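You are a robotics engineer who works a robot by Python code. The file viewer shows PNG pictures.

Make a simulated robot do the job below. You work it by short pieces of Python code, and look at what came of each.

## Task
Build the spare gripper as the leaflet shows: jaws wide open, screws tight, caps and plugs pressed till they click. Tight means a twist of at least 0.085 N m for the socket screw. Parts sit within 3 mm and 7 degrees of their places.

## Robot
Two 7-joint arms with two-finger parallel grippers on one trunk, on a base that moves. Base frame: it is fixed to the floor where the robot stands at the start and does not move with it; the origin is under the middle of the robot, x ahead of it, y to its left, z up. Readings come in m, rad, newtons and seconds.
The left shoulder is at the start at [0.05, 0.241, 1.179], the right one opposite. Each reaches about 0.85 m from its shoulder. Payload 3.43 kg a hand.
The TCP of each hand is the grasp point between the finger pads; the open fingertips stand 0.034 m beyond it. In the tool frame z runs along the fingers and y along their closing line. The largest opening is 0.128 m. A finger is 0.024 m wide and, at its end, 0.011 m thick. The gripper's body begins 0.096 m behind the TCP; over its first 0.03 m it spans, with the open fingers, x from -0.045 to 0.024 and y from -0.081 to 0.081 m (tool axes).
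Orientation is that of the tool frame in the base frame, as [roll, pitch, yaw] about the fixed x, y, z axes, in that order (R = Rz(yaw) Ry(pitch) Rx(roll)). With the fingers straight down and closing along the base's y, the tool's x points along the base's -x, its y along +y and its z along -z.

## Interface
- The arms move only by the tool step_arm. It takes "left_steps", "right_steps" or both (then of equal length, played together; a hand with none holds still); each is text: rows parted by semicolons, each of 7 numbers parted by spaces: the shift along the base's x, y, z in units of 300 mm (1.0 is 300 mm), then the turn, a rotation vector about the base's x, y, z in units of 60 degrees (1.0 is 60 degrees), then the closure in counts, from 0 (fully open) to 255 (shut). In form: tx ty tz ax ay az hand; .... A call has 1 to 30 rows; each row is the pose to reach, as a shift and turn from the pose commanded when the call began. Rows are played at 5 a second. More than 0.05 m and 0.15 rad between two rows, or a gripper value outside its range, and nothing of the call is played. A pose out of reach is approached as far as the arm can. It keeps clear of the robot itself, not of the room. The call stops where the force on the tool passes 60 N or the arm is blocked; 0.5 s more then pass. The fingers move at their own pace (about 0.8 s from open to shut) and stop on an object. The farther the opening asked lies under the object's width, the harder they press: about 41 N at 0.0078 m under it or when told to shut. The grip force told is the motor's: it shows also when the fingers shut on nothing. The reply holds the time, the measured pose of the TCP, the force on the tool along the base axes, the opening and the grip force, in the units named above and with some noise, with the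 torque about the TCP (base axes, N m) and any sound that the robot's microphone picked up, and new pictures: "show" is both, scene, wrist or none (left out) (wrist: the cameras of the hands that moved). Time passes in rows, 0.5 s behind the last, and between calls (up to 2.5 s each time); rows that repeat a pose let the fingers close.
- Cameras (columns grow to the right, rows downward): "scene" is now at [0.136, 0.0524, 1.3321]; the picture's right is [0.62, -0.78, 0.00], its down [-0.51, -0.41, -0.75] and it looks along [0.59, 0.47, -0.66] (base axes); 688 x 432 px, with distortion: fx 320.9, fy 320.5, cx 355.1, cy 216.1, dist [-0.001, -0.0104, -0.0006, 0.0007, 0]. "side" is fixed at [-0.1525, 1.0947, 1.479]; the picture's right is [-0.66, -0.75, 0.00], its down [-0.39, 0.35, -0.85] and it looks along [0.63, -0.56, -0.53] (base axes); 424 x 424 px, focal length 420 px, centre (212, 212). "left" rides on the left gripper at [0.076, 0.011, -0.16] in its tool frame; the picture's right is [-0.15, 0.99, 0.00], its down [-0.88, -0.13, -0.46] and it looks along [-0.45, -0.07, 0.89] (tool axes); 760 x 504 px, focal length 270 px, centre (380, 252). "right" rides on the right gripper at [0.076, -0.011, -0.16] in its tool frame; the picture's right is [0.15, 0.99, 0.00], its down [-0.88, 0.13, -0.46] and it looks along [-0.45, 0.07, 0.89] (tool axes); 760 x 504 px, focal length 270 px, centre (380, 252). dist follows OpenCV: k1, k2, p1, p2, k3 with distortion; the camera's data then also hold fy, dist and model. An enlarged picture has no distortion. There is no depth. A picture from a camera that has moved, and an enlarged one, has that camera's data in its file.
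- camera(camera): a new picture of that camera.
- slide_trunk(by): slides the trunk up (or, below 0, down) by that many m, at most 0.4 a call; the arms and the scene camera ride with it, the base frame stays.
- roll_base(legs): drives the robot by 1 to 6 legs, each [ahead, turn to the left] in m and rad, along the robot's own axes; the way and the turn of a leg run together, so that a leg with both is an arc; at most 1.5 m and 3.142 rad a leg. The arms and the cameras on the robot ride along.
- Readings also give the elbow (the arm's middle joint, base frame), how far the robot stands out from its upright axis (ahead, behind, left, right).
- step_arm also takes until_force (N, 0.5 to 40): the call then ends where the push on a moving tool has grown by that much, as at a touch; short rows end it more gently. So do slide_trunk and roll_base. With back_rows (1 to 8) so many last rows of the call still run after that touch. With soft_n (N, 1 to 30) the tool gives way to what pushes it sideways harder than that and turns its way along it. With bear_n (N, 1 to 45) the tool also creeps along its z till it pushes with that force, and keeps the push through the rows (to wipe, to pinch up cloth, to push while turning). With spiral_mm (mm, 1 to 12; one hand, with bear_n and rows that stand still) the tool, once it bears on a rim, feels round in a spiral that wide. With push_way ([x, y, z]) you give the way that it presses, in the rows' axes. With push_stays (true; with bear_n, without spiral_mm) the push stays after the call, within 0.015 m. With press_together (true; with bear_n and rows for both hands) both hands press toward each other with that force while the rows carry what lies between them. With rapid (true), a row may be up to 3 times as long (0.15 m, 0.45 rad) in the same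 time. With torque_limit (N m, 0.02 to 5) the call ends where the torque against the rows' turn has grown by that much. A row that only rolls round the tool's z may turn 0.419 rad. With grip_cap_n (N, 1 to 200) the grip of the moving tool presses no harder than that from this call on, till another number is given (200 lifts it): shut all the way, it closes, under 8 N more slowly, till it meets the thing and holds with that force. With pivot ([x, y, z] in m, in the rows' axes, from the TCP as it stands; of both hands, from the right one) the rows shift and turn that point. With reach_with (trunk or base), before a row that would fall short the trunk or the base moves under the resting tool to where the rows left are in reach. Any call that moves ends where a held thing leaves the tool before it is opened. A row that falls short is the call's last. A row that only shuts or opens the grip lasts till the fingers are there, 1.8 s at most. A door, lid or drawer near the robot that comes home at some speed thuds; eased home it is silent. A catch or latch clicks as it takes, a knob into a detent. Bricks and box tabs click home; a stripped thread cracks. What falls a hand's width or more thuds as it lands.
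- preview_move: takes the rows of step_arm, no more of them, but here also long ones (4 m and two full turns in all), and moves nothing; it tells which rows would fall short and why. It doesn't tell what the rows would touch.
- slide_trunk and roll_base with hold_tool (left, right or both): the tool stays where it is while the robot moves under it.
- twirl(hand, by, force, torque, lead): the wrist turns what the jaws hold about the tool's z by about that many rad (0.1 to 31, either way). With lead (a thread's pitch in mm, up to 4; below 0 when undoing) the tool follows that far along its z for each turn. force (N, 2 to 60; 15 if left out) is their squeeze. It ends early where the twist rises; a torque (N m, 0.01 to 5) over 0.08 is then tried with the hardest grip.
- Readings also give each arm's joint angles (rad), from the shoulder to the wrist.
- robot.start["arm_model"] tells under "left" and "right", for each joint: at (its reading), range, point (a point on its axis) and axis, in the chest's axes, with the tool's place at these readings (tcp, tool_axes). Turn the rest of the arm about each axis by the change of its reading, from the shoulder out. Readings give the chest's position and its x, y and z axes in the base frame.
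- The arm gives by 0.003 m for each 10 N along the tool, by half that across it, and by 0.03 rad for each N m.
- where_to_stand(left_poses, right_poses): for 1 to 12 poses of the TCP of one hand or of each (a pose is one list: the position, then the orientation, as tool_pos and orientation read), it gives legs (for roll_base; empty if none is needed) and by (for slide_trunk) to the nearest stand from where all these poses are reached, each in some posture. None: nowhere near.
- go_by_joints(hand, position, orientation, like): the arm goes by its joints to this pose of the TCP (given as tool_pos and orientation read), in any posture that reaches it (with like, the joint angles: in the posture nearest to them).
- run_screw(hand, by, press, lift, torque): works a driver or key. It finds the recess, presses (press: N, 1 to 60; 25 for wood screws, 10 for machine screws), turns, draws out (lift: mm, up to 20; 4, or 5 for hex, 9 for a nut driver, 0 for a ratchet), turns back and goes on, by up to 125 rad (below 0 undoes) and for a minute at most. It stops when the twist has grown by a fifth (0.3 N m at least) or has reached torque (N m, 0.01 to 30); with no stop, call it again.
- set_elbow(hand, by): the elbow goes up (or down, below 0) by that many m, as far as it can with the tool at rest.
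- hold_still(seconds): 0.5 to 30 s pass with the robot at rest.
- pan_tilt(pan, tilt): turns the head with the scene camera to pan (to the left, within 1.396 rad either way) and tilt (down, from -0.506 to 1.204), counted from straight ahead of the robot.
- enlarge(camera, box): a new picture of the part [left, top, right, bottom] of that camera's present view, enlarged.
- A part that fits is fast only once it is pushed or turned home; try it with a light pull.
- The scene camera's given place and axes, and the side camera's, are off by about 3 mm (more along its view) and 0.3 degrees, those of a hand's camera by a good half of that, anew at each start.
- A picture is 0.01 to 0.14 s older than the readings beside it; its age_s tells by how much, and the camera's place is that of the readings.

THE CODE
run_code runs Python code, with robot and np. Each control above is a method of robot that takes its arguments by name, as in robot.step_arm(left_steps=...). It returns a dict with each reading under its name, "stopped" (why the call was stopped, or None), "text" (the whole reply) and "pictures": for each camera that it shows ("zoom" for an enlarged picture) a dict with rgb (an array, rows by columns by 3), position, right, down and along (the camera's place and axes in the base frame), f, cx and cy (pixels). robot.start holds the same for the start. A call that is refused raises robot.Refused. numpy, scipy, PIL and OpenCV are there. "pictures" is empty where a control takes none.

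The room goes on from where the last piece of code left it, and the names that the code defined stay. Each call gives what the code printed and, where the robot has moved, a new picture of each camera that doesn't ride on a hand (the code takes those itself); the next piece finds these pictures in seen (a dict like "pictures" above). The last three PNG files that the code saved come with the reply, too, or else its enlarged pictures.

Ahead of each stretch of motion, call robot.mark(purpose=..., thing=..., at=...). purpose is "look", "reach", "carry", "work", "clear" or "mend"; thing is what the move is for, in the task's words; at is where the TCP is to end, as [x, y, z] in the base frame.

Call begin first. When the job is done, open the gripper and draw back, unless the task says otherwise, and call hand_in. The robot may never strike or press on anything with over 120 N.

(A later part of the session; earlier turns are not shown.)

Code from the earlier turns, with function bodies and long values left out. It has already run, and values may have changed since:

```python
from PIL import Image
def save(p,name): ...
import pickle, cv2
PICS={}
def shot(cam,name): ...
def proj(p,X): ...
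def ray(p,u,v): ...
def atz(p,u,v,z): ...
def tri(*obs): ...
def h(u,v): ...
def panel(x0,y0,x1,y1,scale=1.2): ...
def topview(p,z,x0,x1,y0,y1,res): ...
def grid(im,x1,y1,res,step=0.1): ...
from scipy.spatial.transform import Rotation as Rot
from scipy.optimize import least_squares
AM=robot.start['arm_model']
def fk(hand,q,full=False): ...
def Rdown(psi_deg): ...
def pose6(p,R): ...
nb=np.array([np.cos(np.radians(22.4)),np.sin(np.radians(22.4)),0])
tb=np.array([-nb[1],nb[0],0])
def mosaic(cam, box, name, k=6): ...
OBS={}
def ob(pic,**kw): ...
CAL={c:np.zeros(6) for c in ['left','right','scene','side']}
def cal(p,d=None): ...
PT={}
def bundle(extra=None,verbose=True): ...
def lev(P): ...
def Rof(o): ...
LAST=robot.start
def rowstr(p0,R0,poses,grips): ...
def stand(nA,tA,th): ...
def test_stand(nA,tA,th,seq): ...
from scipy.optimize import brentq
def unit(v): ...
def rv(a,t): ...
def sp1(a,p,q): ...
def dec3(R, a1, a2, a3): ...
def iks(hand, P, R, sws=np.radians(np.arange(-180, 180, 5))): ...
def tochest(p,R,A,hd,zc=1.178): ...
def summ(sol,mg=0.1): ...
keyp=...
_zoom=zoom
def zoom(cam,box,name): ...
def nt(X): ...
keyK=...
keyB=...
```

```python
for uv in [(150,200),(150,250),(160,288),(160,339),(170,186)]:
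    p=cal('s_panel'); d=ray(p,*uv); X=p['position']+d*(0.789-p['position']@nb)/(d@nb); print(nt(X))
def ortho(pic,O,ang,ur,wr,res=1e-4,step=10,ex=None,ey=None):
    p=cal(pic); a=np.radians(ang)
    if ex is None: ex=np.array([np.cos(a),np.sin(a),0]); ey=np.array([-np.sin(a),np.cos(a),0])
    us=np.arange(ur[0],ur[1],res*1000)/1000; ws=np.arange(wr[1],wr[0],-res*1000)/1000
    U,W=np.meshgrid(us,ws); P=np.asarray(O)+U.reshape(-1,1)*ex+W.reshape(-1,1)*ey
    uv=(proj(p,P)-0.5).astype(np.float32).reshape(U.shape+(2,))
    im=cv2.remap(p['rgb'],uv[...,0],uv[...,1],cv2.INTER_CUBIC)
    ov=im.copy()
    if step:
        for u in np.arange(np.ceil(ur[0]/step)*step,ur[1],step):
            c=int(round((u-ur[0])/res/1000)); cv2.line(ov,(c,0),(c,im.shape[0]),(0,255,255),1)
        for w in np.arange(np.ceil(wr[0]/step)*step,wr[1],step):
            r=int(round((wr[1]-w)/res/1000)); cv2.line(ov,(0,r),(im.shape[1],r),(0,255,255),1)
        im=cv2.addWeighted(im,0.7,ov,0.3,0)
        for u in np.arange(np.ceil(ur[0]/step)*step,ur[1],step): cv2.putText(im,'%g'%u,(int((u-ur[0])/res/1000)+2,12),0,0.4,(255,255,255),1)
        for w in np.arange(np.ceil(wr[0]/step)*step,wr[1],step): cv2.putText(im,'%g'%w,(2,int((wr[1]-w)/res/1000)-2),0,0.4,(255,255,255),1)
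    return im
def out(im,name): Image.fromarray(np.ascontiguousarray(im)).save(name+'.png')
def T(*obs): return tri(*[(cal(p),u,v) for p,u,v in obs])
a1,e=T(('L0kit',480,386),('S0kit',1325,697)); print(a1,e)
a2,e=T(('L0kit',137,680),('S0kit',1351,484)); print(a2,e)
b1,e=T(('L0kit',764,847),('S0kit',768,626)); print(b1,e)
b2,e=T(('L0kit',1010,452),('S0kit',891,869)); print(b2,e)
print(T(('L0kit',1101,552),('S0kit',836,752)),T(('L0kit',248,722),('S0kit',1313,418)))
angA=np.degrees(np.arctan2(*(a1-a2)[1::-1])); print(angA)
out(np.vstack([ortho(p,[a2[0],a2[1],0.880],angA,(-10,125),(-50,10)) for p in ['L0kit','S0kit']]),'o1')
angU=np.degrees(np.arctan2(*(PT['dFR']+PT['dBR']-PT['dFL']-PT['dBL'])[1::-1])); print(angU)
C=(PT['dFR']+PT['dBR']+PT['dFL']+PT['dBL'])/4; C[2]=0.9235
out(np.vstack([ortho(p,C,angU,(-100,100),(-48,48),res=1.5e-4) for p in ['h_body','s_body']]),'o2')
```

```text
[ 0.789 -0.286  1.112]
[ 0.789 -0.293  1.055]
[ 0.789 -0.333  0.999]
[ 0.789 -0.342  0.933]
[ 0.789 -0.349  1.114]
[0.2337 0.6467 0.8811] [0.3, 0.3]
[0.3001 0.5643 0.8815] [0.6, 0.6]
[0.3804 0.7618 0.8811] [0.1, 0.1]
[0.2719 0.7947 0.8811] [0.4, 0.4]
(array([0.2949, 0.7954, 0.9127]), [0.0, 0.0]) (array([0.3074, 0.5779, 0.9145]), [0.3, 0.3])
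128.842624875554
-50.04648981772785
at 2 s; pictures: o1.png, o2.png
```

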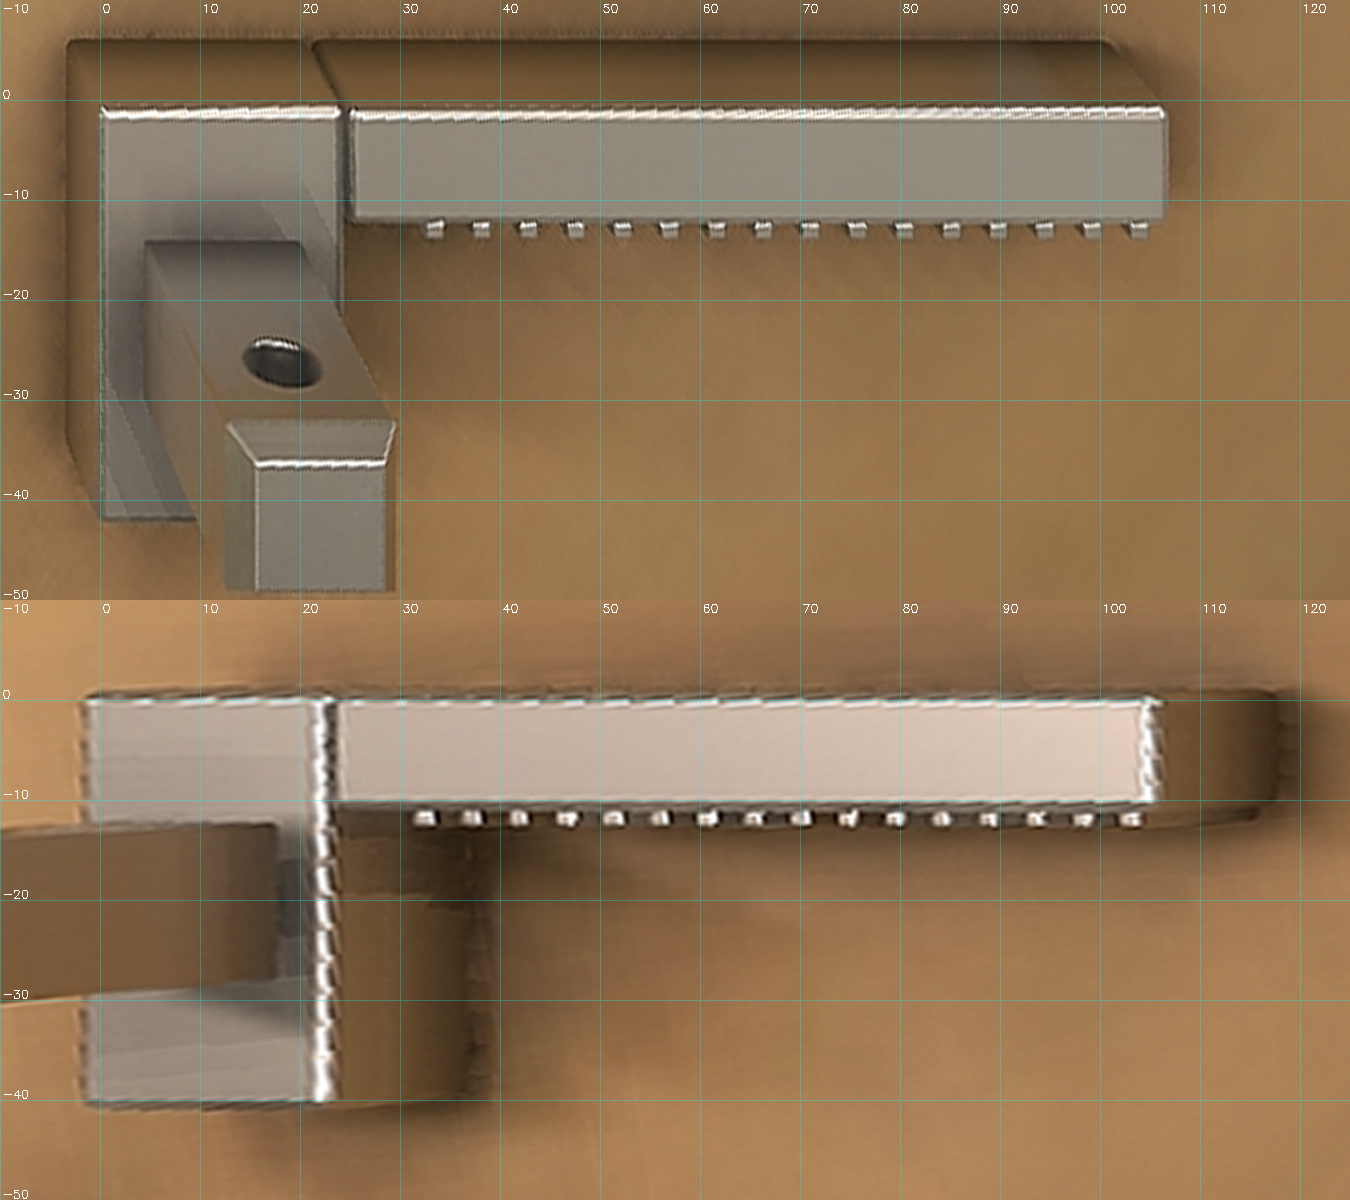

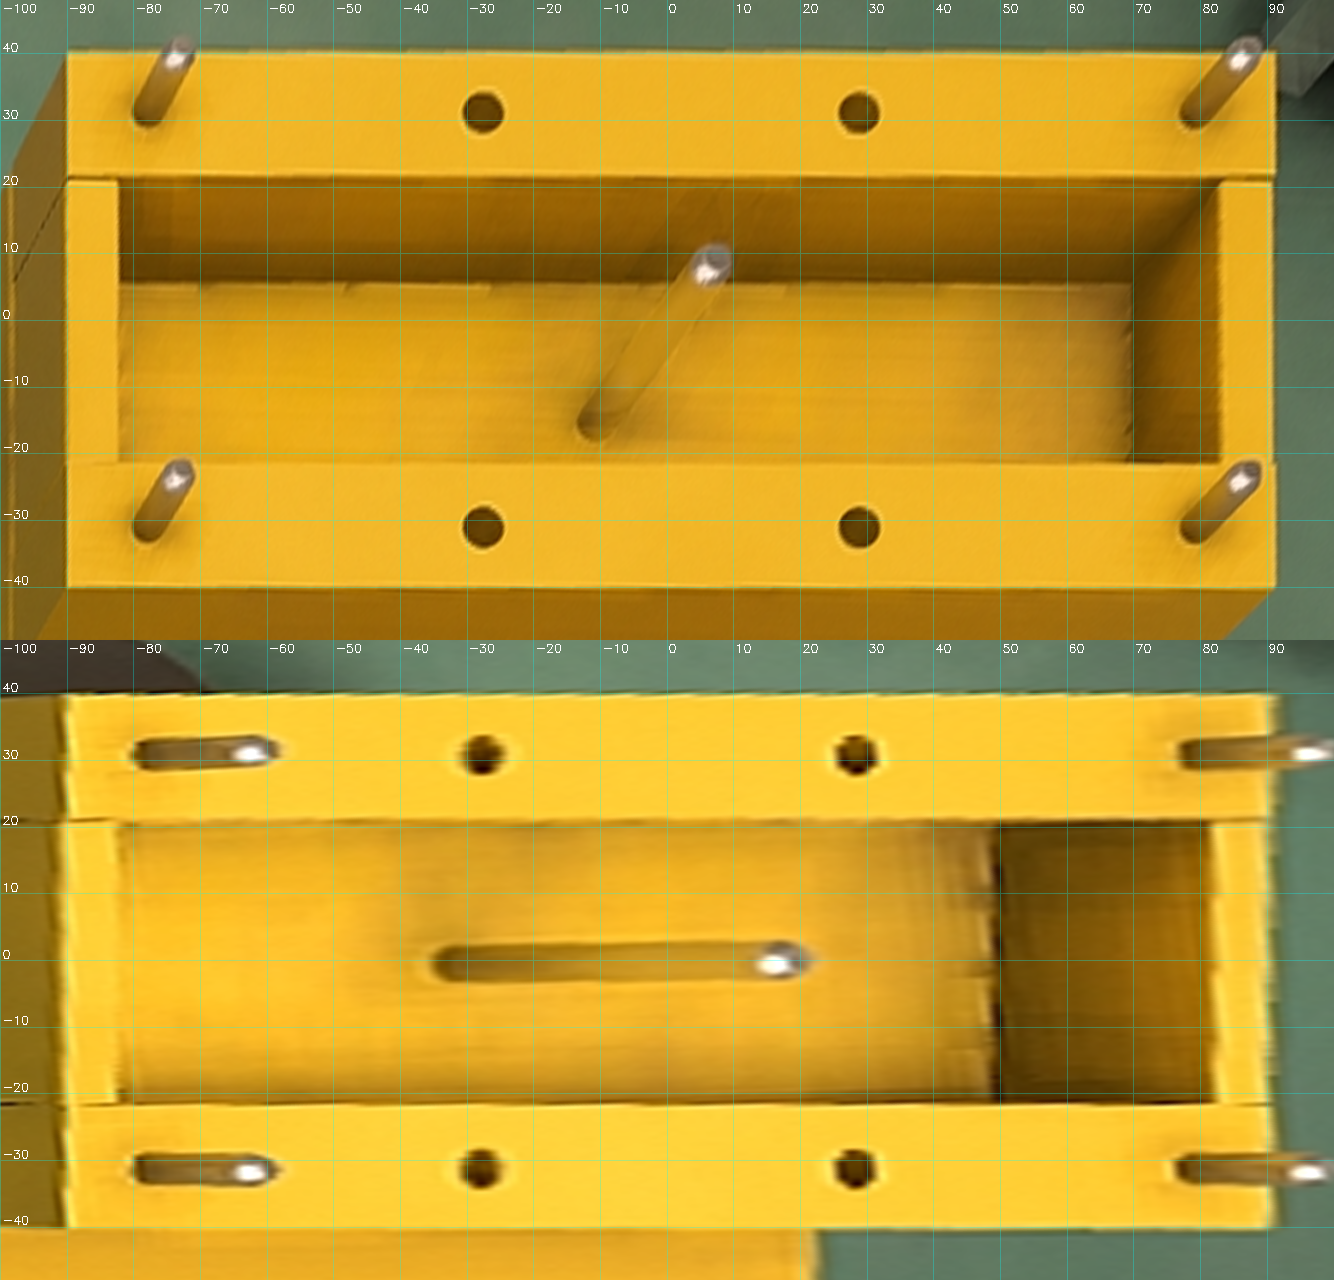

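```python
LOG=[]
def upd(r,show=True):
    global LAST
    LAST=r; LOG.append({k:v for k,v in r.items() if k!='pictures'})
    if show:
        R=Rof(r['left_orientation'])
        print('t',r['t'],'stop:',r['stopped'],'| L',np.array(r['left_tool_pos']),'psi %.2f'%np.degrees(np.arctan2(R[1,1],R[0,1])-np.pi/2),'z',R[:,2].round(3),'F',r['left_force'],'T',r['left_torque'],'w',r['left_width'],'g',r['left_grip_force'],'q',r['left_joint angles'])
        known={'stopped','text','t','pictures','trunk travel left (down, up)','robot x, y, heading','stands out','chest position','chest axes','head pan, tilt'}
        for k,v in r.items():
            if k not in known and not k.startswith(('left_','right_')): print('   ',k,':',v)
            elif k.startswith(('left_','right_')) and k.split('_',1)[1] not in ('tool_pos','orientation','force','torque','width','grip_force','joint angles','elbow'): print('   ',k,':',v)
    return r
A1,hd=stand(0.078,0.16,-5); x,y,h0=LAST['robot x, y, heading']
d=A1[:2]-np.array(LAST['chest position'][:2]); a=np.arctan2(d[1],d[0])
legs=[[0,float(a-h0)],[float(np.linalg.norm(d)),0],[0,float(np.radians(hd)-a)]]; print(legs)
robot.mark(purpose='reach',thing='pinion',at=[0.274,0.715,0.905])
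r=upd(robot.roll_base(legs=legs)); print(r['text'])
```

```text
[[0, 1.5054960160708941], [0.1784311464240264, 0], [0, -1.2018087262238808]]
t 9.9 stop: None | L [0.1233 0.5285 1.207 ] psi 21.86 z [ 0.    -0.001 -1.   ] F [-0.2, -0.1, 0.5] T [-0.03, -0.01, -0.03] w 0.128 g 0.1 q [0.223, 2.231, 0.529, 2.136, -0.595, 1.738, -2.372]
t: 9.9
left_tool_pos: [0.1233, 0.5285, 1.207]
left_orientation: [-3.141, 0.0, -2.76]
left_force: [-0.2, -0.1, 0.5]
left_torque: [-0.03, -0.01, -0.03]
left_width: 0.128
left_grip_force: 0.1
left_joint angles: [0.223, 2.231, 0.529, 2.136, -0.595, 1.738, -2.372]
left_elbow: [-0.1519, 0.6291, 1.3769]
right_tool_pos: [0.2608, 0.34, 1.1934]
right_orientation: [-3.141, 0.002, -2.759]
right_force: [-0.3, -0.1, -0.4]
right_torque: [0.04, -0.02, 0.04]
right_width: 0.128
right_grip_force: 0.1
right_joint angles: [2.098, 0.026, -1.285, 1.559, -1.026, 1.836, -1.456]
right_elbow: [0.3831, 0.0802, 1.3399]
trunk travel left (down, up): [-0.35, 0.051]
robot x, y, heading: [0.0025, 0.1728, 0.38]
stands out: [0.379, 0.28, 0.555, 0.297]
chest position: [0.004, 0.1761, 1.1791]
chest axes: [[0.9279, 0.3728, 0.0001], [-0.3728, 0.9279, -0.0003], [-0.0002, 0.0002, 1.0]]
head pan, tilt: [-0.349, 0.702]
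at 10 s; pictures: scene, side
```

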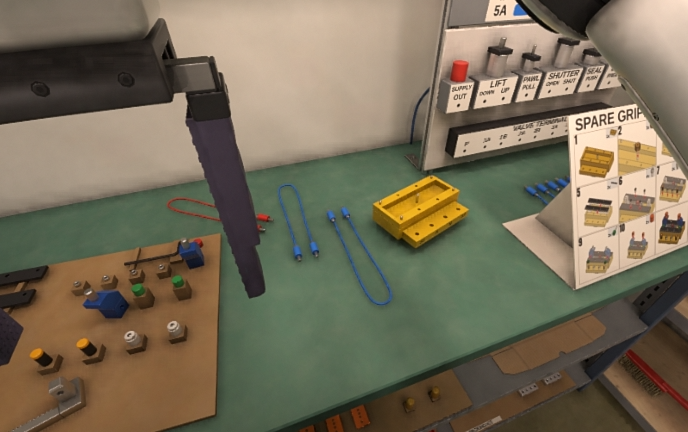

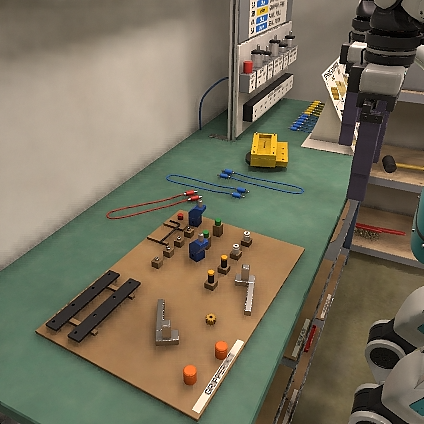

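```python
from scipy import ndimage as ndi
def circ(X,r,nrm=(0,0,1),n=72,a0=0,a1=360):
    nrm=unit(nrm); e1=unit(np.cross([0,1,0] if abs(nrm[2])>0.9 else [0,0,1],nrm)); e2=np.cross(nrm,e1)
    a=np.radians(np.linspace(a0,a1,n,endpoint=(a1-a0)<360)); return np.asarray(X)+r*(np.outer(np.cos(a),e1)+np.outer(np.sin(a),e2))
def samp(im,uv):
    uv=np.asarray(uv,np.float32); sh=uv.shape[:-1]; u=uv.reshape(-1,2)-0.5
    if im.ndim==2: return ndi.map_coordinates(im,[u[:,1],u[:,0]],order=1,mode='nearest').reshape(sh)
    return np.stack([ndi.map_coordinates(im[...,c],[u[:,1],u[:,0]],order=1,mode='nearest') for c in range(3)],-1).reshape(sh+(3,))
def fitcirc(pic,X,r,S=12,pol=1,nrm=(0,0,1)):
    # pol +1: dark inside; -1 bright inside; 0 any colour edge
    p=cal(pic); im=cv2.GaussianBlur(np.log(p['rgb'].astype(np.float32)+12),(0,0),0.8)
    if pol: im=im.mean(2)
    c=proj(p,X); uv=proj(p,circ(X,r,nrm)); tg=np.roll(uv,-1,0)-np.roll(uv,1,0); nn=np.stack([tg[:,1],-tg[:,0]],1); nn/=np.linalg.norm(nn,axis=1)[:,None]; nn*=np.sign(((uv-c)*nn).sum(1))[:,None]
    def score(o,dr=0):
        q=uv+dr*nn+o[...,None,:]; g=samp(im,q+1.0*nn)-samp(im,q-1.0*nn)
        g=g*pol if pol else np.linalg.norm(g,axis=-1)
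        return (np.sign(g)*np.sqrt(abs(g)+0.01)).mean(-1)
    O=np.stack(np.meshgrid(np.arange(-S,S+1.),np.arange(-S,S+1.)),-1)
    best=max(((sc.max(),dr,O.reshape(-1,2)[sc.argmax()]) for dr in (-1.5,0,1.5) for sc in [score(O,dr)]),key=lambda x:x[0])
    from scipy.optimize import minimize
    x0=np.array([*best[2],best[1]]); s=minimize(lambda x:-score(x[:2],x[2]),x0,method='Nelder-Mead',options=dict(initial_simplex=x0+np.vstack([np.zeros(3),np.eye(3)*0.7]),xatol=0.02))
    scale=np.linalg.norm(X-p['position'])/p['f']
    return c+s.x[:2],s.x[:2],-s.fun,r+s.x[2]*scale,uv+s.x[:2]+s.x[2]*nn
def look(cam,X,name,k=6,half=None):
    # one enlarged picture centred on X
    Wd,Hd={'scene':(688,432),'side':(424,424),'left':(760,504),'right':(760,504)}[cam]
    b=robot.camera(camera=cam)['pictures'][cam]; b['cam']=cam
    uv=np.atleast_2d(proj(cal(b),np.array(X)))
    lo=uv.min(0); hi=uv.max(0); c=(lo+hi)/2
    if len(uv)>1 and ((hi-lo+16)>np.array([Wd,Hd])/k).any():
        return mosaic(cam,[max(0,lo[0]-10),max(0,lo[1]-10),min(Wd,hi[0]+10),min(Hd,hi[1]+10)],name,k=k)
    w,h_=Wd/k,Hd/k; l=np.clip(c[0]-w/2,0,Wd-w); t=np.clip(c[1]-h_/2,0,Hd-h_)
    return zoom(cam,[round(l),round(t),round(l+w),round(t+h_)],name)
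FEAT={**{k:(0.003,1) for k in ['hBL','hBR','hFL','hFR']},**{k:(0.0041,1) for k in ['S1','A','B','S2']},**{k:(0.0028,1) for k in ['sn2','sn3','sf2','sf3']},**{k:(0.0025,1) for k in ['sn1','sn4','sf1','sf4']},'pinion':(0.0027,1),'fit1':(0.0025,1),'fit2':(0.0025,1)}
def autoobs(pic,keys,S=14,add=True):
    p=cal(pic); tiles=[]
    for k in keys:
        c=proj(p,PT[k]); H_,W_=p['rgb'].shape[:2]
        if not(15<c[0]<W_-15 and 15<c[1]<H_-15): continue
        uv,o,sc,rr,cv_=fitcirc(pic,PT[k],FEAT[k][0],S,FEAT[k][1]); ok=sc>0.4
        print(pic,k,uv.round(1),o.round(1),'sc %.2f r %.2f'%(sc,rr*1000),'' if ok else 'SKIP')
        if ok and add: OBS[(pic,k)]=tuple(uv)
        M=np.array([[2,0,60-2*(uv[0]-.5)],[0,2,60-2*(uv[1]-.5)]]); t=cv2.warpAffine(p['rgb'],M,(120,120),flags=cv2.INTER_CUBIC)
        for q in cv_[::4]: cv2.circle(t,tuple(np.round((q-uv)*2+60).astype(int)),1,(0,255,0) if ok else (255,0,0),-1)
        cv2.putText(t,k,(2,12),0,0.4,(255,255,255),1); tiles.append(t)
    return tiles
def sheet(tiles,name,n=10):
    tiles=tiles+[np.zeros_like(tiles[0])]*(-len(tiles)%n); out(np.vstack([np.hstack(tiles[i:i+n]) for i in range(0,len(tiles),n)]),name)
BK=['hBL','hBR','hFL','hFR','S1','A','B','S2']; KK=['sn1','sn2','sn3','sn4','sf1','sf2','sf3','sf4','pinion','fit1','fit2']
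look('scene',[PT[k] for k in BK],'H1body'); look('scene',[PT[k] for k in ['fit1','fit2','gr2','red','blue2','scr1','blue1']],'H1kit')
look('left',[PT[k] for k in KK+['or1','or2']],'L1kit')
shot('left','L1')
tl=autoobs('H1body',BK)+autoobs('H1kit',['fit1','fit2'])+autoobs('L1kit',KK)
sheet(tl,'sheet'); save(PICS['H1kit'],'H1kit.png'); save(PICS['L1kit'],'L1kit.png')
```

```text
H1body hBL [156.1 126.7] [-6.9  2.1] sc 0.90 r 3.01 
H1body hBR [266.3  71.5] [-6.1  2. ] sc 0.88 r 3.00 
H1body hFL [284.1 212.9] [-7.1  2.2] sc 0.91 r 3.00 
H1body hFR [395.1 151.3] [-7.   2.3] sc 0.92 r 3.01 
H1body S1 [272.1 360.1] [-6.4  2.8] sc 0.88 r 4.16 
H1body A [359.3 307.4] [-6.9  2.6] sc 0.88 r 4.17 
H1body B [441.3 258. ] [-6.9  2.5] sc 0.88 r 4.17 
H1body S2 [518.7 211.4] [-6.2  2.6] sc 0.87 r 4.15 
H1kit fit1 [352.2 641.5] [-17.1   3.9] sc 0.79 r 3.00 
H1kit fit2 [614.1 579.1] [-13.8   4. ] sc 0.80 r 2.96 
L1kit sn1 [797.4 658. ] [ 8.9 13.7] sc 0.20 r 1.60 SKIP
L1kit sn2 [907.6 634.5] [-8.1 -1.7] sc 0.26 r 1.63 SKIP
L1kit sn3 [1046.1  627.6] [-12.8   0.9] sc 0.26 r 1.42 SKIP
L1kit sn4 [1200.1  604. ] [ 12.4 -14.3] sc 0.24 r 1.52 SKIP
L1kit sf1 [774.6 747. ] [-12.7   0.2] sc 0.33 r 1.41 SKIP
L1kit sf2 [898.6 736.5] [-11.1  -2.7] sc 0.30 r 2.04 SKIP
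L1kit sf3 [1042.6  723. ] [-4.6 -7.7] sc 0.26 r 1.97 SKIP
L1kit sf4 [1164.6  709.5] [ -6.5 -12.7] sc 0.22 r 1.96 SKIP
L1kit pinion [811.  213.1] [8.5 3.4] sc 0.96 r 3.29 
L1kit fit1 [236.6 408.3] [8.1 4. ] sc 0.93 r 2.87 
L1kit fit2 [ 73.3 420.2] [7.7 3.8] sc 0.97 r 2.89
at 10 s; pictures: sheet.png, H1kit.png, L1kit.png
```

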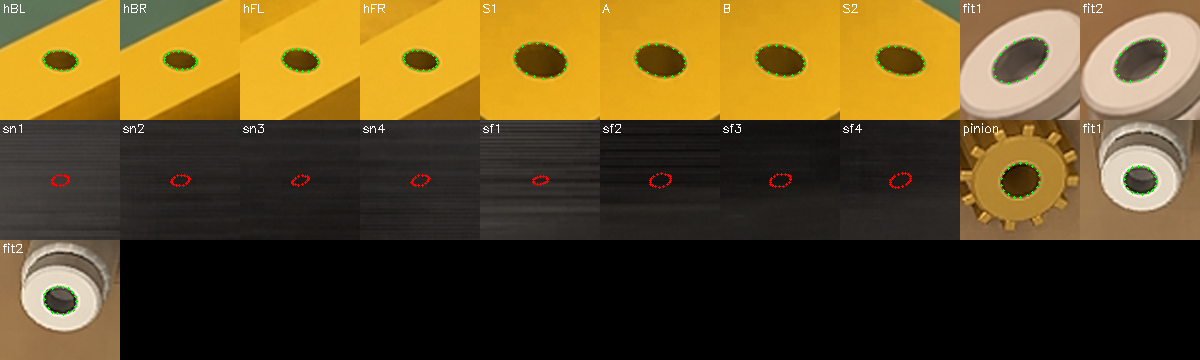

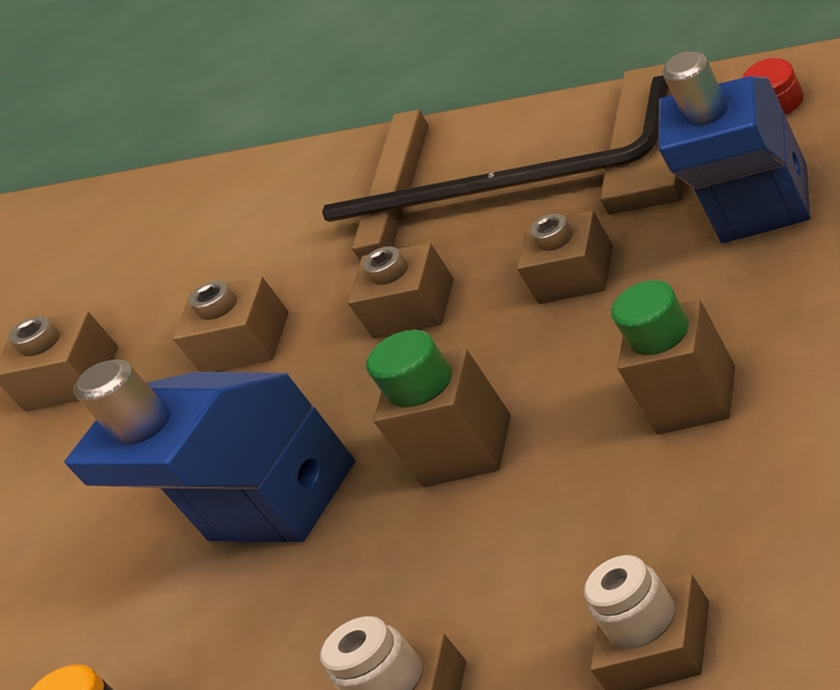

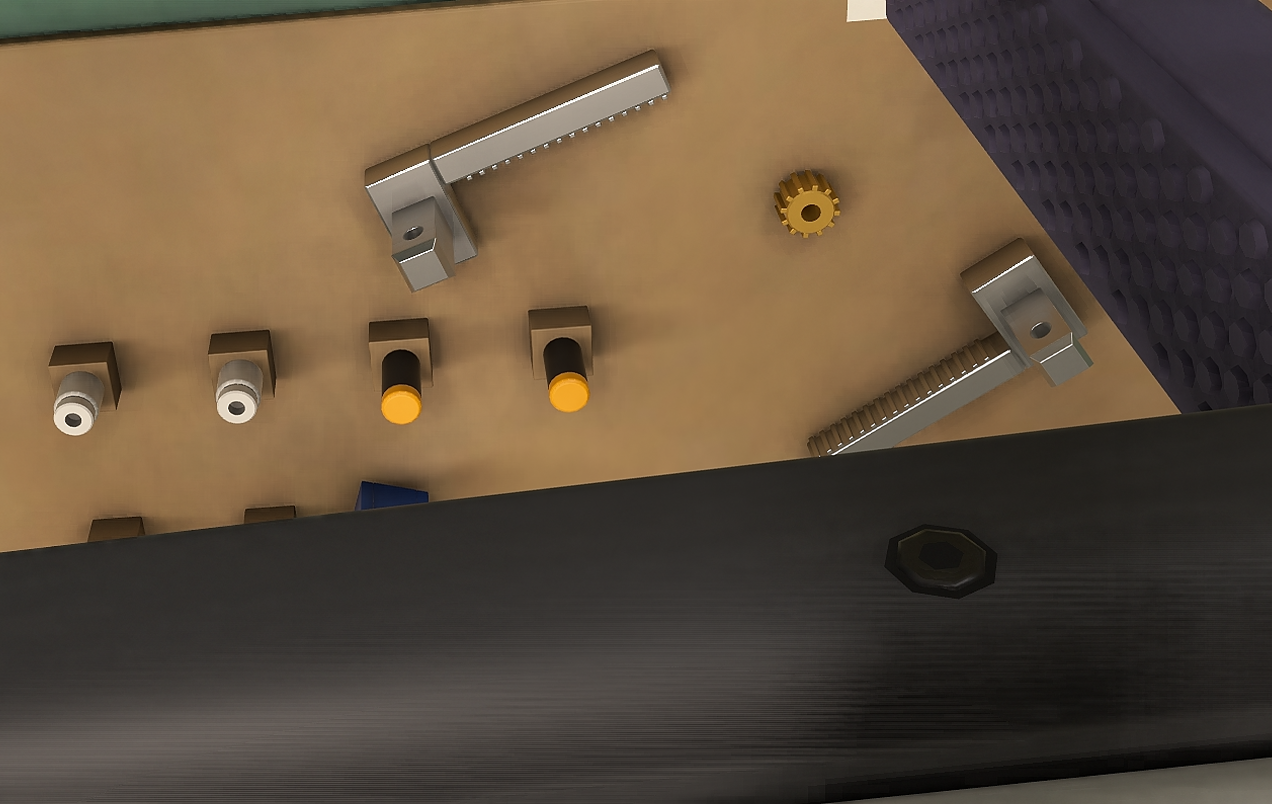

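```python
ob('H1kit',scr1=(30,330),scr2=(209,294),scr3=(381,260),scr4=(548,227),blue1=(103,378),blue2=(686,66),gr1=(405,355),gr2=(645,303),red=(771,73))
ob('L1kit',sens1=(569,394),sens2=(401,406))
for k in ['fit1','fit2']: FEAT[k]=(0.003,1)
FEAT['pinion']=(0.0033,1)
for n in ['H1body','H1kit','L1kit','L1']: PICS[n]['st']=1
PICS['L1']['cam']='left'
STO={0:np.zeros(3)}; CURST=1
def cal(p,d=None,so=None):
    if isinstance(p,str): p=PICS[p]
    if p.get('caled'): return p
    if d is None: d=CAL[p['cam']]+p.get('E',0)
    R=np.stack([p['right'],p['down'],p['along']],1); U,_,Vt=np.linalg.svd(R); R=U@Vt
    R2=R@Rot.from_rotvec(d[3:]).as_matrix(); pos=p['position']+R@d[:3]
    if so is None: so=STO.get(p.get('st',0),np.zeros(3))
    if p['cam']!='side' and np.any(so):
        Rz=rv([0,0,1.],so[2]); c0=np.array([0,0.17,0]); pos=c0+Rz@(pos-c0)+[so[0],so[1],0]; R2=Rz@R2
    q=dict(p); q.update(position=pos,right=R2[:,0],down=R2[:,1],along=R2[:,2],caled=True); return q
def bundle(extra=None,verbose=True,sst=(0.003,0.005),se=(1e-4,3e-4)):
    names=sorted({k for _,k in OBS}); names=[k for k in names if sum(1 for o in OBS if o[1]==k)>1]
    pics=sorted({p for p,k in OBS if k in names}); cams=list(CAL); sts=sorted({PICS[p].get('st',0) for p in pics}-{0})
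    X0=np.array([PT[k] if k in PT else tri(*[(cal(p),*uv) for (p,kk),uv in OBS.items() if kk==k])[0] for k in names])
    idx={k:i for i,k in enumerate(names)}
    by={p:([idx[k] for (pp,k) in OBS if pp==p and k in idx],np.array([uv for (pp,k),uv in OBS.items() if pp==p and k in idx],float)) for p in pics}
    n1=24+6*len(pics); n2=n1+3*len(sts)
    def res(x,det=False):
        D={c:x[6*i:6*i+6] for i,c in enumerate(cams)}; E=x[24:n1].reshape(-1,6); So={s:x[n1+3*i:n1+3*i+3] for i,s in enumerate(sts)}; So[0]=np.zeros(3); X=x[n2:].reshape(-1,3); r=[];dd={}
        for j,p in enumerate(pics):
            ii,uv=by[p]; q=cal(p,D[PICS[p]['cam']]+E[j],So[PICS[p].get('st',0)]); e=(np.atleast_2d(proj(q,X[ii]))-uv); dd[p]=e; r.append(e.ravel()/PICS[p].get('sig',0.7))
            r.append(E[j]/np.array([se[0]]*3+[se[1]]*3)*(1 if PICS[p]['cam']!='side' else 10))
        for c in cams:
            s=1 if c in('scene','side') else 0.6
            r.append(D[c]/(s*np.array([.003,.003,.005,.005,.005,.005])))
        for s in sts: r.append(So[s]/np.array([sst[0],sst[0],sst[1]]))
        if extra: r.append(np.ravel(extra({k:X[i] for k,i in idx.items()})))
        return dd if det else np.concatenate(r)
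    x0=np.concatenate([CAL[c] for c in cams]+[np.zeros(6*len(pics)+3*len(sts)),X0.ravel()])
    s=least_squares(res,x0,x_scale=1e-3,loss='soft_l1',f_scale=2)
    cov=np.sqrt(np.diag(np.linalg.inv(s.jac.T@s.jac))); print('cost',s.cost)
    for i,c in enumerate(cams):
        CAL[c]=s.x[6*i:6*i+6]
        if verbose: print(c,(CAL[c]*1000).round(2),'+-',(cov[6*i:6*i+6]*1000).round(2))
    for i,t in enumerate(sts):
        STO[t]=s.x[n1+3*i:n1+3*i+3]
        if verbose: print('stand',t,(STO[t]*1000).round(2),(cov[n1+3*i:n1+3*i+3]*1000).round(2))
    for k,i in idx.items(): PT[k]=s.x[n2:].reshape(-1,3)[i]
    for p,e in res(s.x,True).items():
        PICS[p]['E']=s.x[24+6*pics.index(p):30+6*pics.index(p)]
        if verbose: print(p,'rms %.2f max %.2f'%(np.sqrt((e**2).mean()),abs(e).max()),(PICS[p]['E']*1000).round(2))
bundle(lev,sst=(1e-6,1e-6)); print(PT['pinion'],PT['pin']); bundle(lev); print(PT['pinion'],PT['pin'])
for i in range(3):
    p=robot.camera(camera='left')['pictures']['left']; print(p['position'],p['right'],p['along'])
for r_,n in [(robot.start,'L0kit'),(LAST,'L1kit')]:
    R=Rof(r_['left_orientation']); p=PICS[n]; print(R.T@(p['position']-r_['left_tool_pos']),R.T@p['right'],R.T@p['along'])
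```

```text
cost 51.188925345359806
left [2.91 0.98 0.48 2.21 2.68 1.51] +- [0.9  1.11 1.6  1.54 1.21 1.15]
right [ 0.14  1.12 -1.7  -2.77  0.21  3.79] +- [0.8  1.04 1.77 1.44 1.18 1.35]
scene [-2.17  1.96  0.52  3.19 -1.42 -2.67] +- [0.94 1.45 1.43 1.39 1.34 1.13]
side [ -2.19   5.96 -12.1   -3.32  -1.43   5.2 ] +- [1.81 2.26 2.3  1.46 1.47 1.36]
stand 1 [-0. -0. -0.] [0. 0. 0.]
H1body rms 0.16 max 0.34 [ 0.02  0.02 -0.01 -0.11  0.14  0.05]
H1kit rms 0.69 max 2.49 [-0.   -0.02  0.01  0.12  0.01 -0.08]
L0kit rms 0.35 max 1.13 [ 0.03  0.03 -0.01 -0.13  0.13  0.02]
L1kit rms 0.23 max 0.47 [-0.02 -0.03  0.01  0.16 -0.11 -0.01]
R0kit rms 0.55 max 2.14 [ 0.    0.   -0.   -0.03  0.    0.03]
S0kit rms 0.35 max 1.22 [ 0.  0. -0. -0.  0.  0.]
h_body rms 0.29 max 1.05 [-0.01 -0.02  0.    0.11 -0.05  0.03]
h_kit0 rms 0.63 max 1.20 [-0.01  0.02 -0.01 -0.11 -0.1  -0.  ]
s_body rms 0.43 max 1.51 [-0. -0.  0.  0. -0. -0.]
[0.2755 0.723  0.8774] [0.7114 0.0919 0.9283]
cost 45.43186370264108
left [0.4  0.79 0.89 2.48 2.31 1.31] +- [1.06 1.1  1.61 1.54 1.24 1.62]
right [ 0.22  0.32 -2.45 -1.74 -0.33  3.74] +- [0.85 1.08 1.78 1.44 1.3  1.67]
scene [-3.17  1.7  -0.6   2.13  0.   -2.62] +- [0.97 1.44 1.52 1.5  1.83 1.3 ]
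side [ 2.84  2.82 -3.23 -2.75  0.29  4.51] +- [2.46 2.21 3.37 1.42 1.73 1.61]
stand 1 [ 0.12 -2.8   0.44] [0.57 0.9  0.99]
H1body rms 0.17 max 0.44 [ 0.01  0.01 -0.   -0.08  0.07  0.04]
H1kit rms 0.71 max 2.53 [-0.01 -0.01  0.01  0.09 -0.06 -0.1 ]
L0kit rms 0.37 max 1.20 [ 0.01  0.01 -0.01 -0.03  0.05 -0.01]
L1kit rms 0.18 max 0.37 [-0.01 -0.01  0.01  0.05 -0.02  0.02]
R0kit rms 0.53 max 2.05 [ 0.    0.   -0.   -0.02 -0.    0.03]
S0kit rms 0.33 max 1.22 [ 0.  0. -0.  0.  0.  0.]
h_body rms 0.29 max 1.05 [ 0.   -0.02  0.    0.1  -0.    0.04]
h_kit0 rms 0.60 max 1.05 [-0.    0.02 -0.01 -0.1  -0.01  0.01]
s_body rms 0.43 max 1.51 [-0.  0.  0. -0. -0. -0.]
[0.2737 0.7157 0.8819] [0.7046 0.0906 0.933 ]
[0.0488 0.5131 1.3687] [-0.2352  0.972  -0.0024] [ 0.4447  0.1054 -0.8894]
[0.0488 0.5131 1.3687] [-0.2352  0.972  -0.0024] [ 0.4447  0.1054 -0.8894]
[0.0488 0.5131 1.3687] [-0.2352  0.972  -0.0024] [ 0.4447  0.1054 -0.8894]
[ 0.077   0.0106 -0.1622] [-0.1462  0.9893  0.0003] [-0.453  -0.0672  0.889 ]
[ 0.0749  0.0134 -0.1617] [-0.1437  0.9897  0.0018] [-0.452  -0.0673  0.8894]
at 10 s; pictures: none, as the robot has not moved
```

```python
def camT(p):
    R=np.stack([p['right'],p['down'],p['along']],1); U,_,Vt=np.linalg.svd(R); return np.array(p['position']),U@Vt
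pR=shot('right','R1'); pS=shot('scene','H1'); pL=PICS['L1']
def rel(a,b):
    pa,Ra=camT(a); pb,Rb=camT(b); return (Ra.T@(pb-pa)*1000).round(1),(Rot.from_matrix(Ra.T@Rb).as_rotvec()*1000).round(1)
print(rel(PICS['scene1'],PICS['left0']),rel(pS,pL))
print(rel(PICS['scene1'],PICS['right0']),rel(pS,pR))
print(rel(PICS['left0'],PICS['right0']),rel(pL,pR))
for r_,S_,L_ in [(robot.start,PICS['scene1'],PICS['left0']),(LAST,pS,pL)]:
    Rc=np.array(r_['chest axes']).T; pc=np.array(r_['chest position'])
    print('scene in chest',Rc.T@(S_['position']-pc),'left cam',Rc.T@(L_['position']-pc),'tool',Rc.T@(r_['left_tool_pos']-pc),'fk',fk('left',r_['left_joint angles'])[0])
```

```text
(array([-310.4,   36. ,  -96.5]), array([-186. ,  581.7, 2917.5])) (array([-312.3,   34.8,  -95.9]), array([-188. ,  583.7, 2916.1]))
(array([-96.9, -42.8,  20.5]), array([-428.8,  537.4, 2666.7])) (array([-95.5, -43.2,  21. ]), array([-429.7,  536.2, 2667.9]))
(array([-237.4,   76.5,   57.3]), array([   3.4,  136.2, -259.8])) (array([-240.6,   74.9,   56.9]), array([   1. ,  135.4, -257.9]))
scene in chest [ 0.1503 -0.0287  0.1554] left cam [0.1655 0.2961 0.1901] tool [0.2425 0.2851 0.0279] fk [0.2418 0.2839 0.0281]
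scene in chest [ 0.1502 -0.0302  0.1544] left cam [0.1672 0.2959 0.1897] tool [0.2421 0.2825 0.0279] fk [0.2418 0.2839 0.028 ]
at 10 s; pictures: R1.png, H1.png
```

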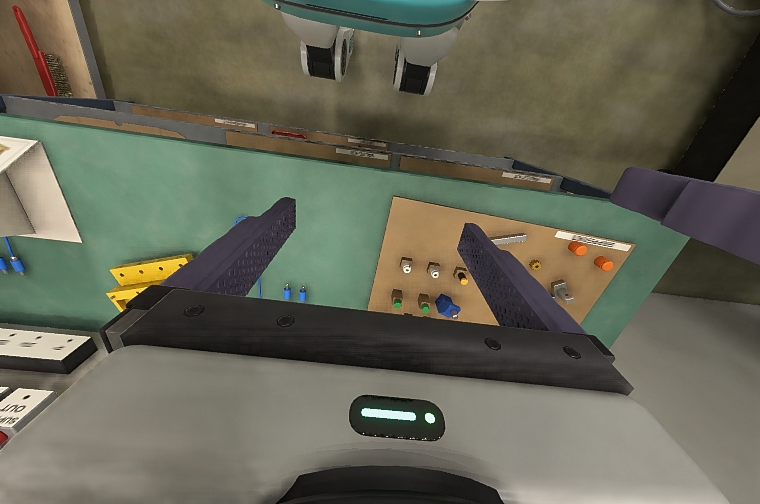

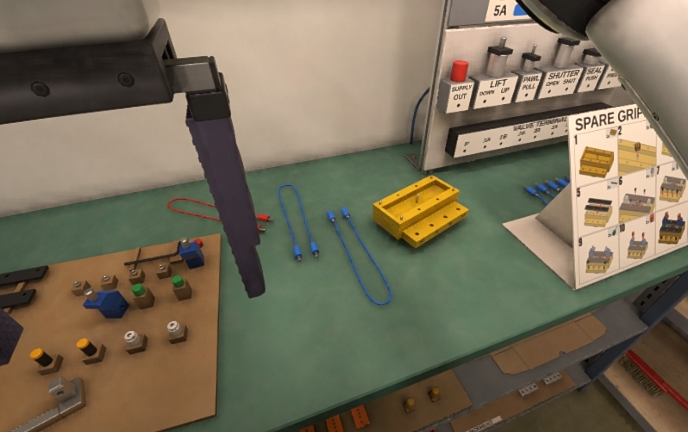

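```python
from scipy.spatial.transform import Slerp
def cur(hand='left'): return np.array(LAST[hand+'_tool_pos']),Rof(LAST[hand+'_orientation'])
def plan(way,vmax=0.045,wmax=0.135,rnd=0.04,nmin=2):
    # way: list of (p,R); rounded corners, eased speed; returns rows and the way index reached at each
    P=np.array([w[0] for w in way],float); Rs=Rot.from_matrix([w[1] for w in way])
    L=np.array([max(np.linalg.norm(P[i+1]-P[i])/vmax,(Rs[i+1]*Rs[i].inv()).magnitude()/wmax,1e-6) for i in range(len(P)-1)])
    S=np.r_[0,np.cumsum(L)]; s=np.linspace(0,S[-1],600)
    Pd=np.stack([np.interp(s,S,P[:,i]) for i in range(3)],1); Q=Slerp(S,Rs)(s)
    if len(way)>2 and rnd>0:
        sg=rnd/vmax/2/(s[1]-s[0]); n=int(min(599,4*sg+1))
        Pe=np.vstack([2*Pd[0]-Pd[n:0:-1],Pd,2*Pd[-1]-Pd[-2:-n-2:-1]]); Pd=ndi.gaussian_filter1d(Pe,sg,axis=0,mode='nearest')[n:-n]; Pd[-1]=P[-1]
    ramp=1.5; N=max(nmin,int(np.ceil(S[-1]+ramp)))
    tt=np.linspace(0,N,400); v=np.minimum(1,np.minimum(tt,N-tt)/ramp); c=np.cumsum(v); c=(c-c[0])/(c[-1]-c[0])
    si=np.interp(np.arange(1,N+1),tt,c)*S[-1]; si[-1]=S[-1]
    return [(np.array([np.interp(x,s,Pd[:,i]) for i in range(3)]),Slerp(S,Rs)(min(x,S[-1])).as_matrix()) for x in si],np.interp(si,S,np.arange(len(S)))
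def cnt(w): return int(np.clip(round(255*(1-w/0.128)),0,255))
GR={'left':0,'right':0}
def go(way,grip=None,hand='left',tail=0,check=True,origin=None,vmax=0.045,wmax=0.135,rnd=0.04,nmin=2,gfrom=0,**kw):
    p0,R0=origin or cur(hand)
    way=[(p0,R0)]+[(np.array(p,float),R0 if R is None else Rdown(R) if np.isscalar(R) else R) for p,R in way]
    rows,wi=plan(way,vmax,wmax,rnd,nmin); g=GR[hand] if grip is None else grip
    gs=[g if w>=gfrom else GR[hand] for w in wi]+[g]*tail; rows=rows+[rows[-1]]*tail
    assert len(rows)<=30,len(rows)
    s=rowstr(p0,R0,rows,gs)
    if check:
        t=robot.preview_move(**{hand+'_steps':s})['text']
        if 'would fall short' in t: print('PREVIEW',t); raise RuntimeError('short')
    r=robot.step_arm(**{hand+'_steps':s},**kw); GR[hand]=g
    return upd(r)
def chest():
    return np.array(LAST['chest position']),np.array(LAST['chest axes']).T
def sols(p,R,hand='left',sws=np.arange(-60,91,5)):
    pc,Rc=chest(); R=Rdown(R) if np.isscalar(R) else R
    return iks(hand,Rc.T@(np.array(p)-pc),Rc.T@R,np.radians(sws))
pc,Rc=chest(); pr_,Rr=cur('right')
robot.mark(purpose='clear',thing='right hand, out of the way of the kit',at=[float(v) for v in pc+Rc@[0.25,-0.29,-0.09]])
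r=go([(pc+Rc@[0.25,-0.29,-0.09],None)],hand='right'); print(r['right_joint angles'],r['right_elbow'],r['stands out'])
for s in sols([0.274,0.716,1.0],105):
    if s[2]==1: print(round(s[0]),s[3].round(2),round(s[4],2),s[5])
```

```text
t 12.4 stop: None | L [0.1236 0.5283 1.2071] psi 21.86 z [ 0.001 -0.002 -1.   ] F [0.4, -0.1, -0.9] T [0.02, 0.02, -0.02] w 0.128 g 0.1 q [0.222, 2.231, 0.531, 2.133, -0.593, 1.74, -2.374]
    right joints allow a turn about the tool's z of : [4.887, -1.047]
[1.85, 1.351, -1.192, 2.424, -1.012, 1.93, -1.951] [0.3249, -0.2774, 1.2076] [0.294, 0.28, 0.554, 0.603]
-25 [ 1.09  1.08 -0.74  1.68 -1.76  1.99 -1.22] 0.02 [ 0.1959  0.5089 -0.0592]
-20 [ 1.19  1.13 -0.89  1.68 -1.7   1.92 -1.21] 0.08 [ 0.191   0.5147 -0.0421]
-15 [ 1.32  1.16 -1.06  1.68 -1.64  1.86 -1.21] 0.15 [ 0.1867  0.519  -0.0244]
-10 [ 1.48  1.19 -1.27  1.68 -1.58  1.79 -1.2 ] 0.22 [ 0.1829  0.5218 -0.0064]
-5 [ 1.65  1.2  -1.49  1.68 -1.52  1.73 -1.2 ] 0.28 [0.1796 0.5232 0.012 ]
0 [ 1.83  1.2  -1.71  1.68 -1.47  1.66 -1.21] 0.35 [0.177  0.523  0.0305]
5 [ 2.    1.18 -1.93  1.68 -1.41  1.59 -1.22] 0.41 [0.175  0.5213 0.049 ]
5 [-1.15  1.96  1.22  1.68 -1.41  1.59 -1.22] 0.01 [0.175  0.5213 0.049 ]
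10 [ 2.14  1.16 -2.12  1.68 -1.35  1.53 -1.23] 0.44 [0.1735 0.5181 0.0673]
10 [-1.    1.98  1.02  1.68 -1.35  1.53 -1.23] 0.15 [0.1735 0.5181 0.0673]
15 [ 2.27  1.12 -2.29  1.68 -1.3   1.46 -1.25] 0.27 [0.1728 0.5134 0.0854]
15 [-0.87  2.02  0.85  1.68 -1.3   1.46 -1.25] 0.28 [0.1728 0.5134 0.0854]
20 [ 2.36  1.07 -2.44  1.68 -1.24  1.4  -1.27] 0.13 [0.1726 0.5073 0.103 ]
20 [-0.78  2.07  0.7   1.68 -1.24  1.4  -1.27] 0.38 [0.1726 0.5073 0.103 ]
25 [ 2.44  1.02 -2.56  1.68 -1.17  1.34 -1.29] 0.0 [0.1731 0.4998 0.1202]
25 [-0.7   2.12  0.58  1.68 -1.17  1.34 -1.29] 0.45 [0.1731 0.4998 0.1202]
30 [-0.64  2.18  0.47  1.68 -1.11  1.28 -1.32] 0.39 [0.1742 0.4909 0.1366]
35 [-0.6   2.23  0.37  1.68 -1.04  1.22 -1.35] 0.33 [0.176  0.4808 0.1522]
40 [-0.56  2.29  0.29  1.68 -0.97  1.17 -1.39] 0.27 [0.1784 0.4695 0.1669]
45 [-0.54  2.36  0.21  1.68 -0.9   1.11 -1.43] 0.21 [0.1814 0.4571 0.1805]
50 [-0.53  2.42  0.14  1.68 -0.82  1.06 -1.48] 0.15 [0.1849 0.4437 0.193 ]
55 [-0.52  2.48  0.08  1.68 -0.73  1.02 -1.54] 0.08 [0.189  0.4294 0.2043]
60 [-0.51  2.55  0.02  1.68 -0.64  0.97 -1.6 ] 0.02 [0.1936 0.4143 0.2142]
at 12 s; pictures: scene, side
```

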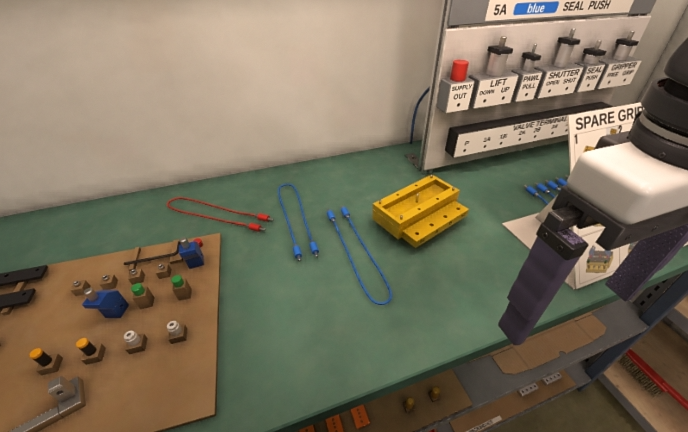

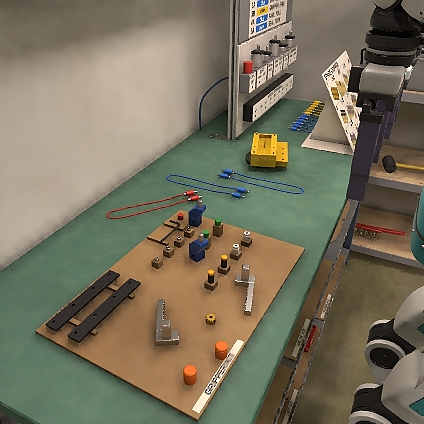

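```python
def jpath(q1,hand='left',n=11):
    pc,Rc=chest(); q0=np.array(LAST[hand+'_joint angles'])
    for s in np.linspace(0,1,n):
        P,R,pts,_=fk(hand,q0+(q1-q0)*s,True); print(round(s,1),(pc+Rc@P).round(3),'tip',nt(pc+Rc@(P+0.034*R[:,2])),'z',(Rc@R)[:,2].round(2),'elbow',nt(pc+Rc@pts[3]))
tgt=np.array([0.274,0.716,0.985])
sl=[s for s in sols(tgt,105) if s[2]==1 and s[1]==0 and round(s[0])==0][0]; print(sl); jpath(sl[3])
```

```text
(np.float64(0.0), 0, 1, array([ 1.7647,  1.2075, -1.677 ,  1.6926, -1.4936,  1.637 , -1.2068]), np.float64(0.3701408503917891), array([0.1767, 0.5238, 0.0227]))
0.0 [0.124 0.528 1.206] tip [0.316 0.441 1.172] z [ 0. -0. -1.] elbow [0.099 0.639 1.374]
0.1 [0.127 0.571 1.202] tip [0.338 0.476 1.169] z [ 0.1  -0.07 -0.99] elbow [0.082 0.66  1.341]
0.2 [0.13  0.61  1.189] tip [0.357 0.508 1.156] z [ 0.18 -0.13 -0.98] elbow [0.074 0.678 1.306]
0.3 [0.136 0.642 1.166] tip [0.375 0.533 1.133] z [ 0.23 -0.18 -0.96] elbow [0.076 0.692 1.271]
0.4 [0.147 0.666 1.136] tip [0.395 0.549 1.105] z [ 0.26 -0.23 -0.94] elbow [0.087 0.702 1.238]
0.5 [0.165 0.681 1.104] tip [0.417 0.555 1.072] z [ 0.26 -0.26 -0.93] elbow [0.106 0.708 1.21 ]
0.6 [0.187 0.689 1.07 ] tip [0.439 0.554 1.039] z [ 0.24 -0.28 -0.93] elbow [0.132 0.71  1.19 ]
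0.7 [0.211 0.692 1.04 ] tip [0.462 0.549 1.008] z [ 0.19 -0.27 -0.94] elbow [0.163 0.708 1.178]
0.8 [0.235 0.695 1.014] tip [0.484 0.544 0.981] z [ 0.13 -0.22 -0.97] elbow [0.195 0.703 1.176]
0.9 [0.257 0.701 0.995] tip [0.505 0.545 0.961] z [ 0.06 -0.13 -0.99] elbow [0.226 0.694 1.183]
1.0 [0.274 0.716 0.985] tip [0.526 0.558 0.951] z [-0. -0. -1.] elbow [0.253 0.682 1.2  ]
at 12 s; pictures: none, as the robot has not moved
```

```python
def goj(p,R,sw=0,br=0,hand='left',like=None):
    R=Rdown(R) if np.isscalar(R) else R
    if like is None:
        c=[s for s in sols(p,R,hand) if s[2]==1 and (br is None or s[1]==br)]; like=min(c,key=lambda s:abs(s[0]-sw))[3]
    o=pose6(p,R)
    return upd(robot.go_by_joints(hand=hand,position=o[:3],orientation=o[3:],like=[float(v) for v in like]))
robot.mark(purpose='reach',thing='pinion',at=[0.274,0.716,0.905])
r=goj(tgt,105); print(r['chest position'])
p=shot('left','L2'); p['cam']='left'
```

```text
t 16.7 stop: None | L [0.2741 0.7171 0.9839] psi -255.00 z [ 0.001  0.    -1.   ] F [-0.2, -0.6, -0.6] T [0.01, 0.02, 0.0] w 0.128 g 0.1 q [1.796, 1.206, -1.721, 1.693, -1.484, 1.621, -1.208]
[0.0057, 0.1747, 1.1769]
at 17 s; pictures: scene, side, L2.png
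```

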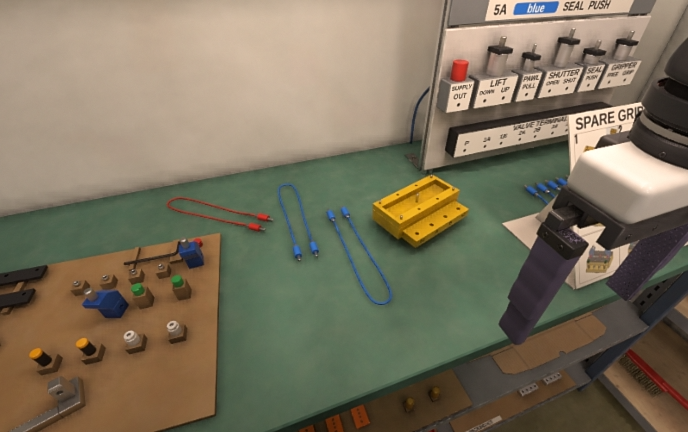

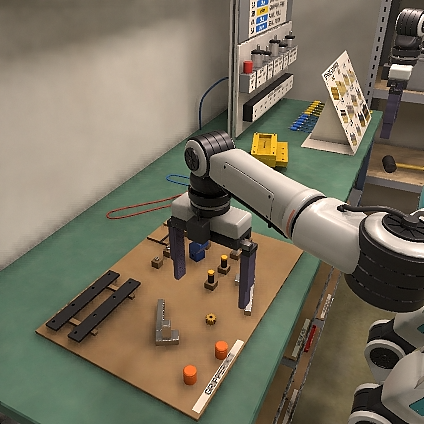

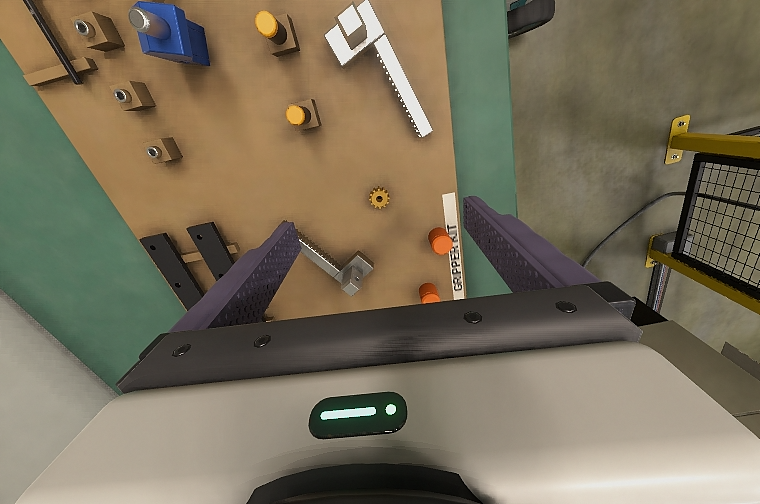

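```python
for uv in [(678,140),(655,250)]: print('fence',nt(atz(cal('L2'),*uv,0)))
for n in PICS:
    if 'st' in PICS[n]: PICS[n]['st']=0
STO={0:np.zeros(3)}
mosaic('left',[60,0,500,310],'L2kit',k=3)
zoom('left',[250,190,377,274],'fA'); zoom('left',[420,170,547,254],'fB')
```

```text
fence [-0.6    0.896  0.   ]
fence [-0.596  1.398  0.   ]
at 17 s; pictures: L2kit.png, fA.png, fB.png
```

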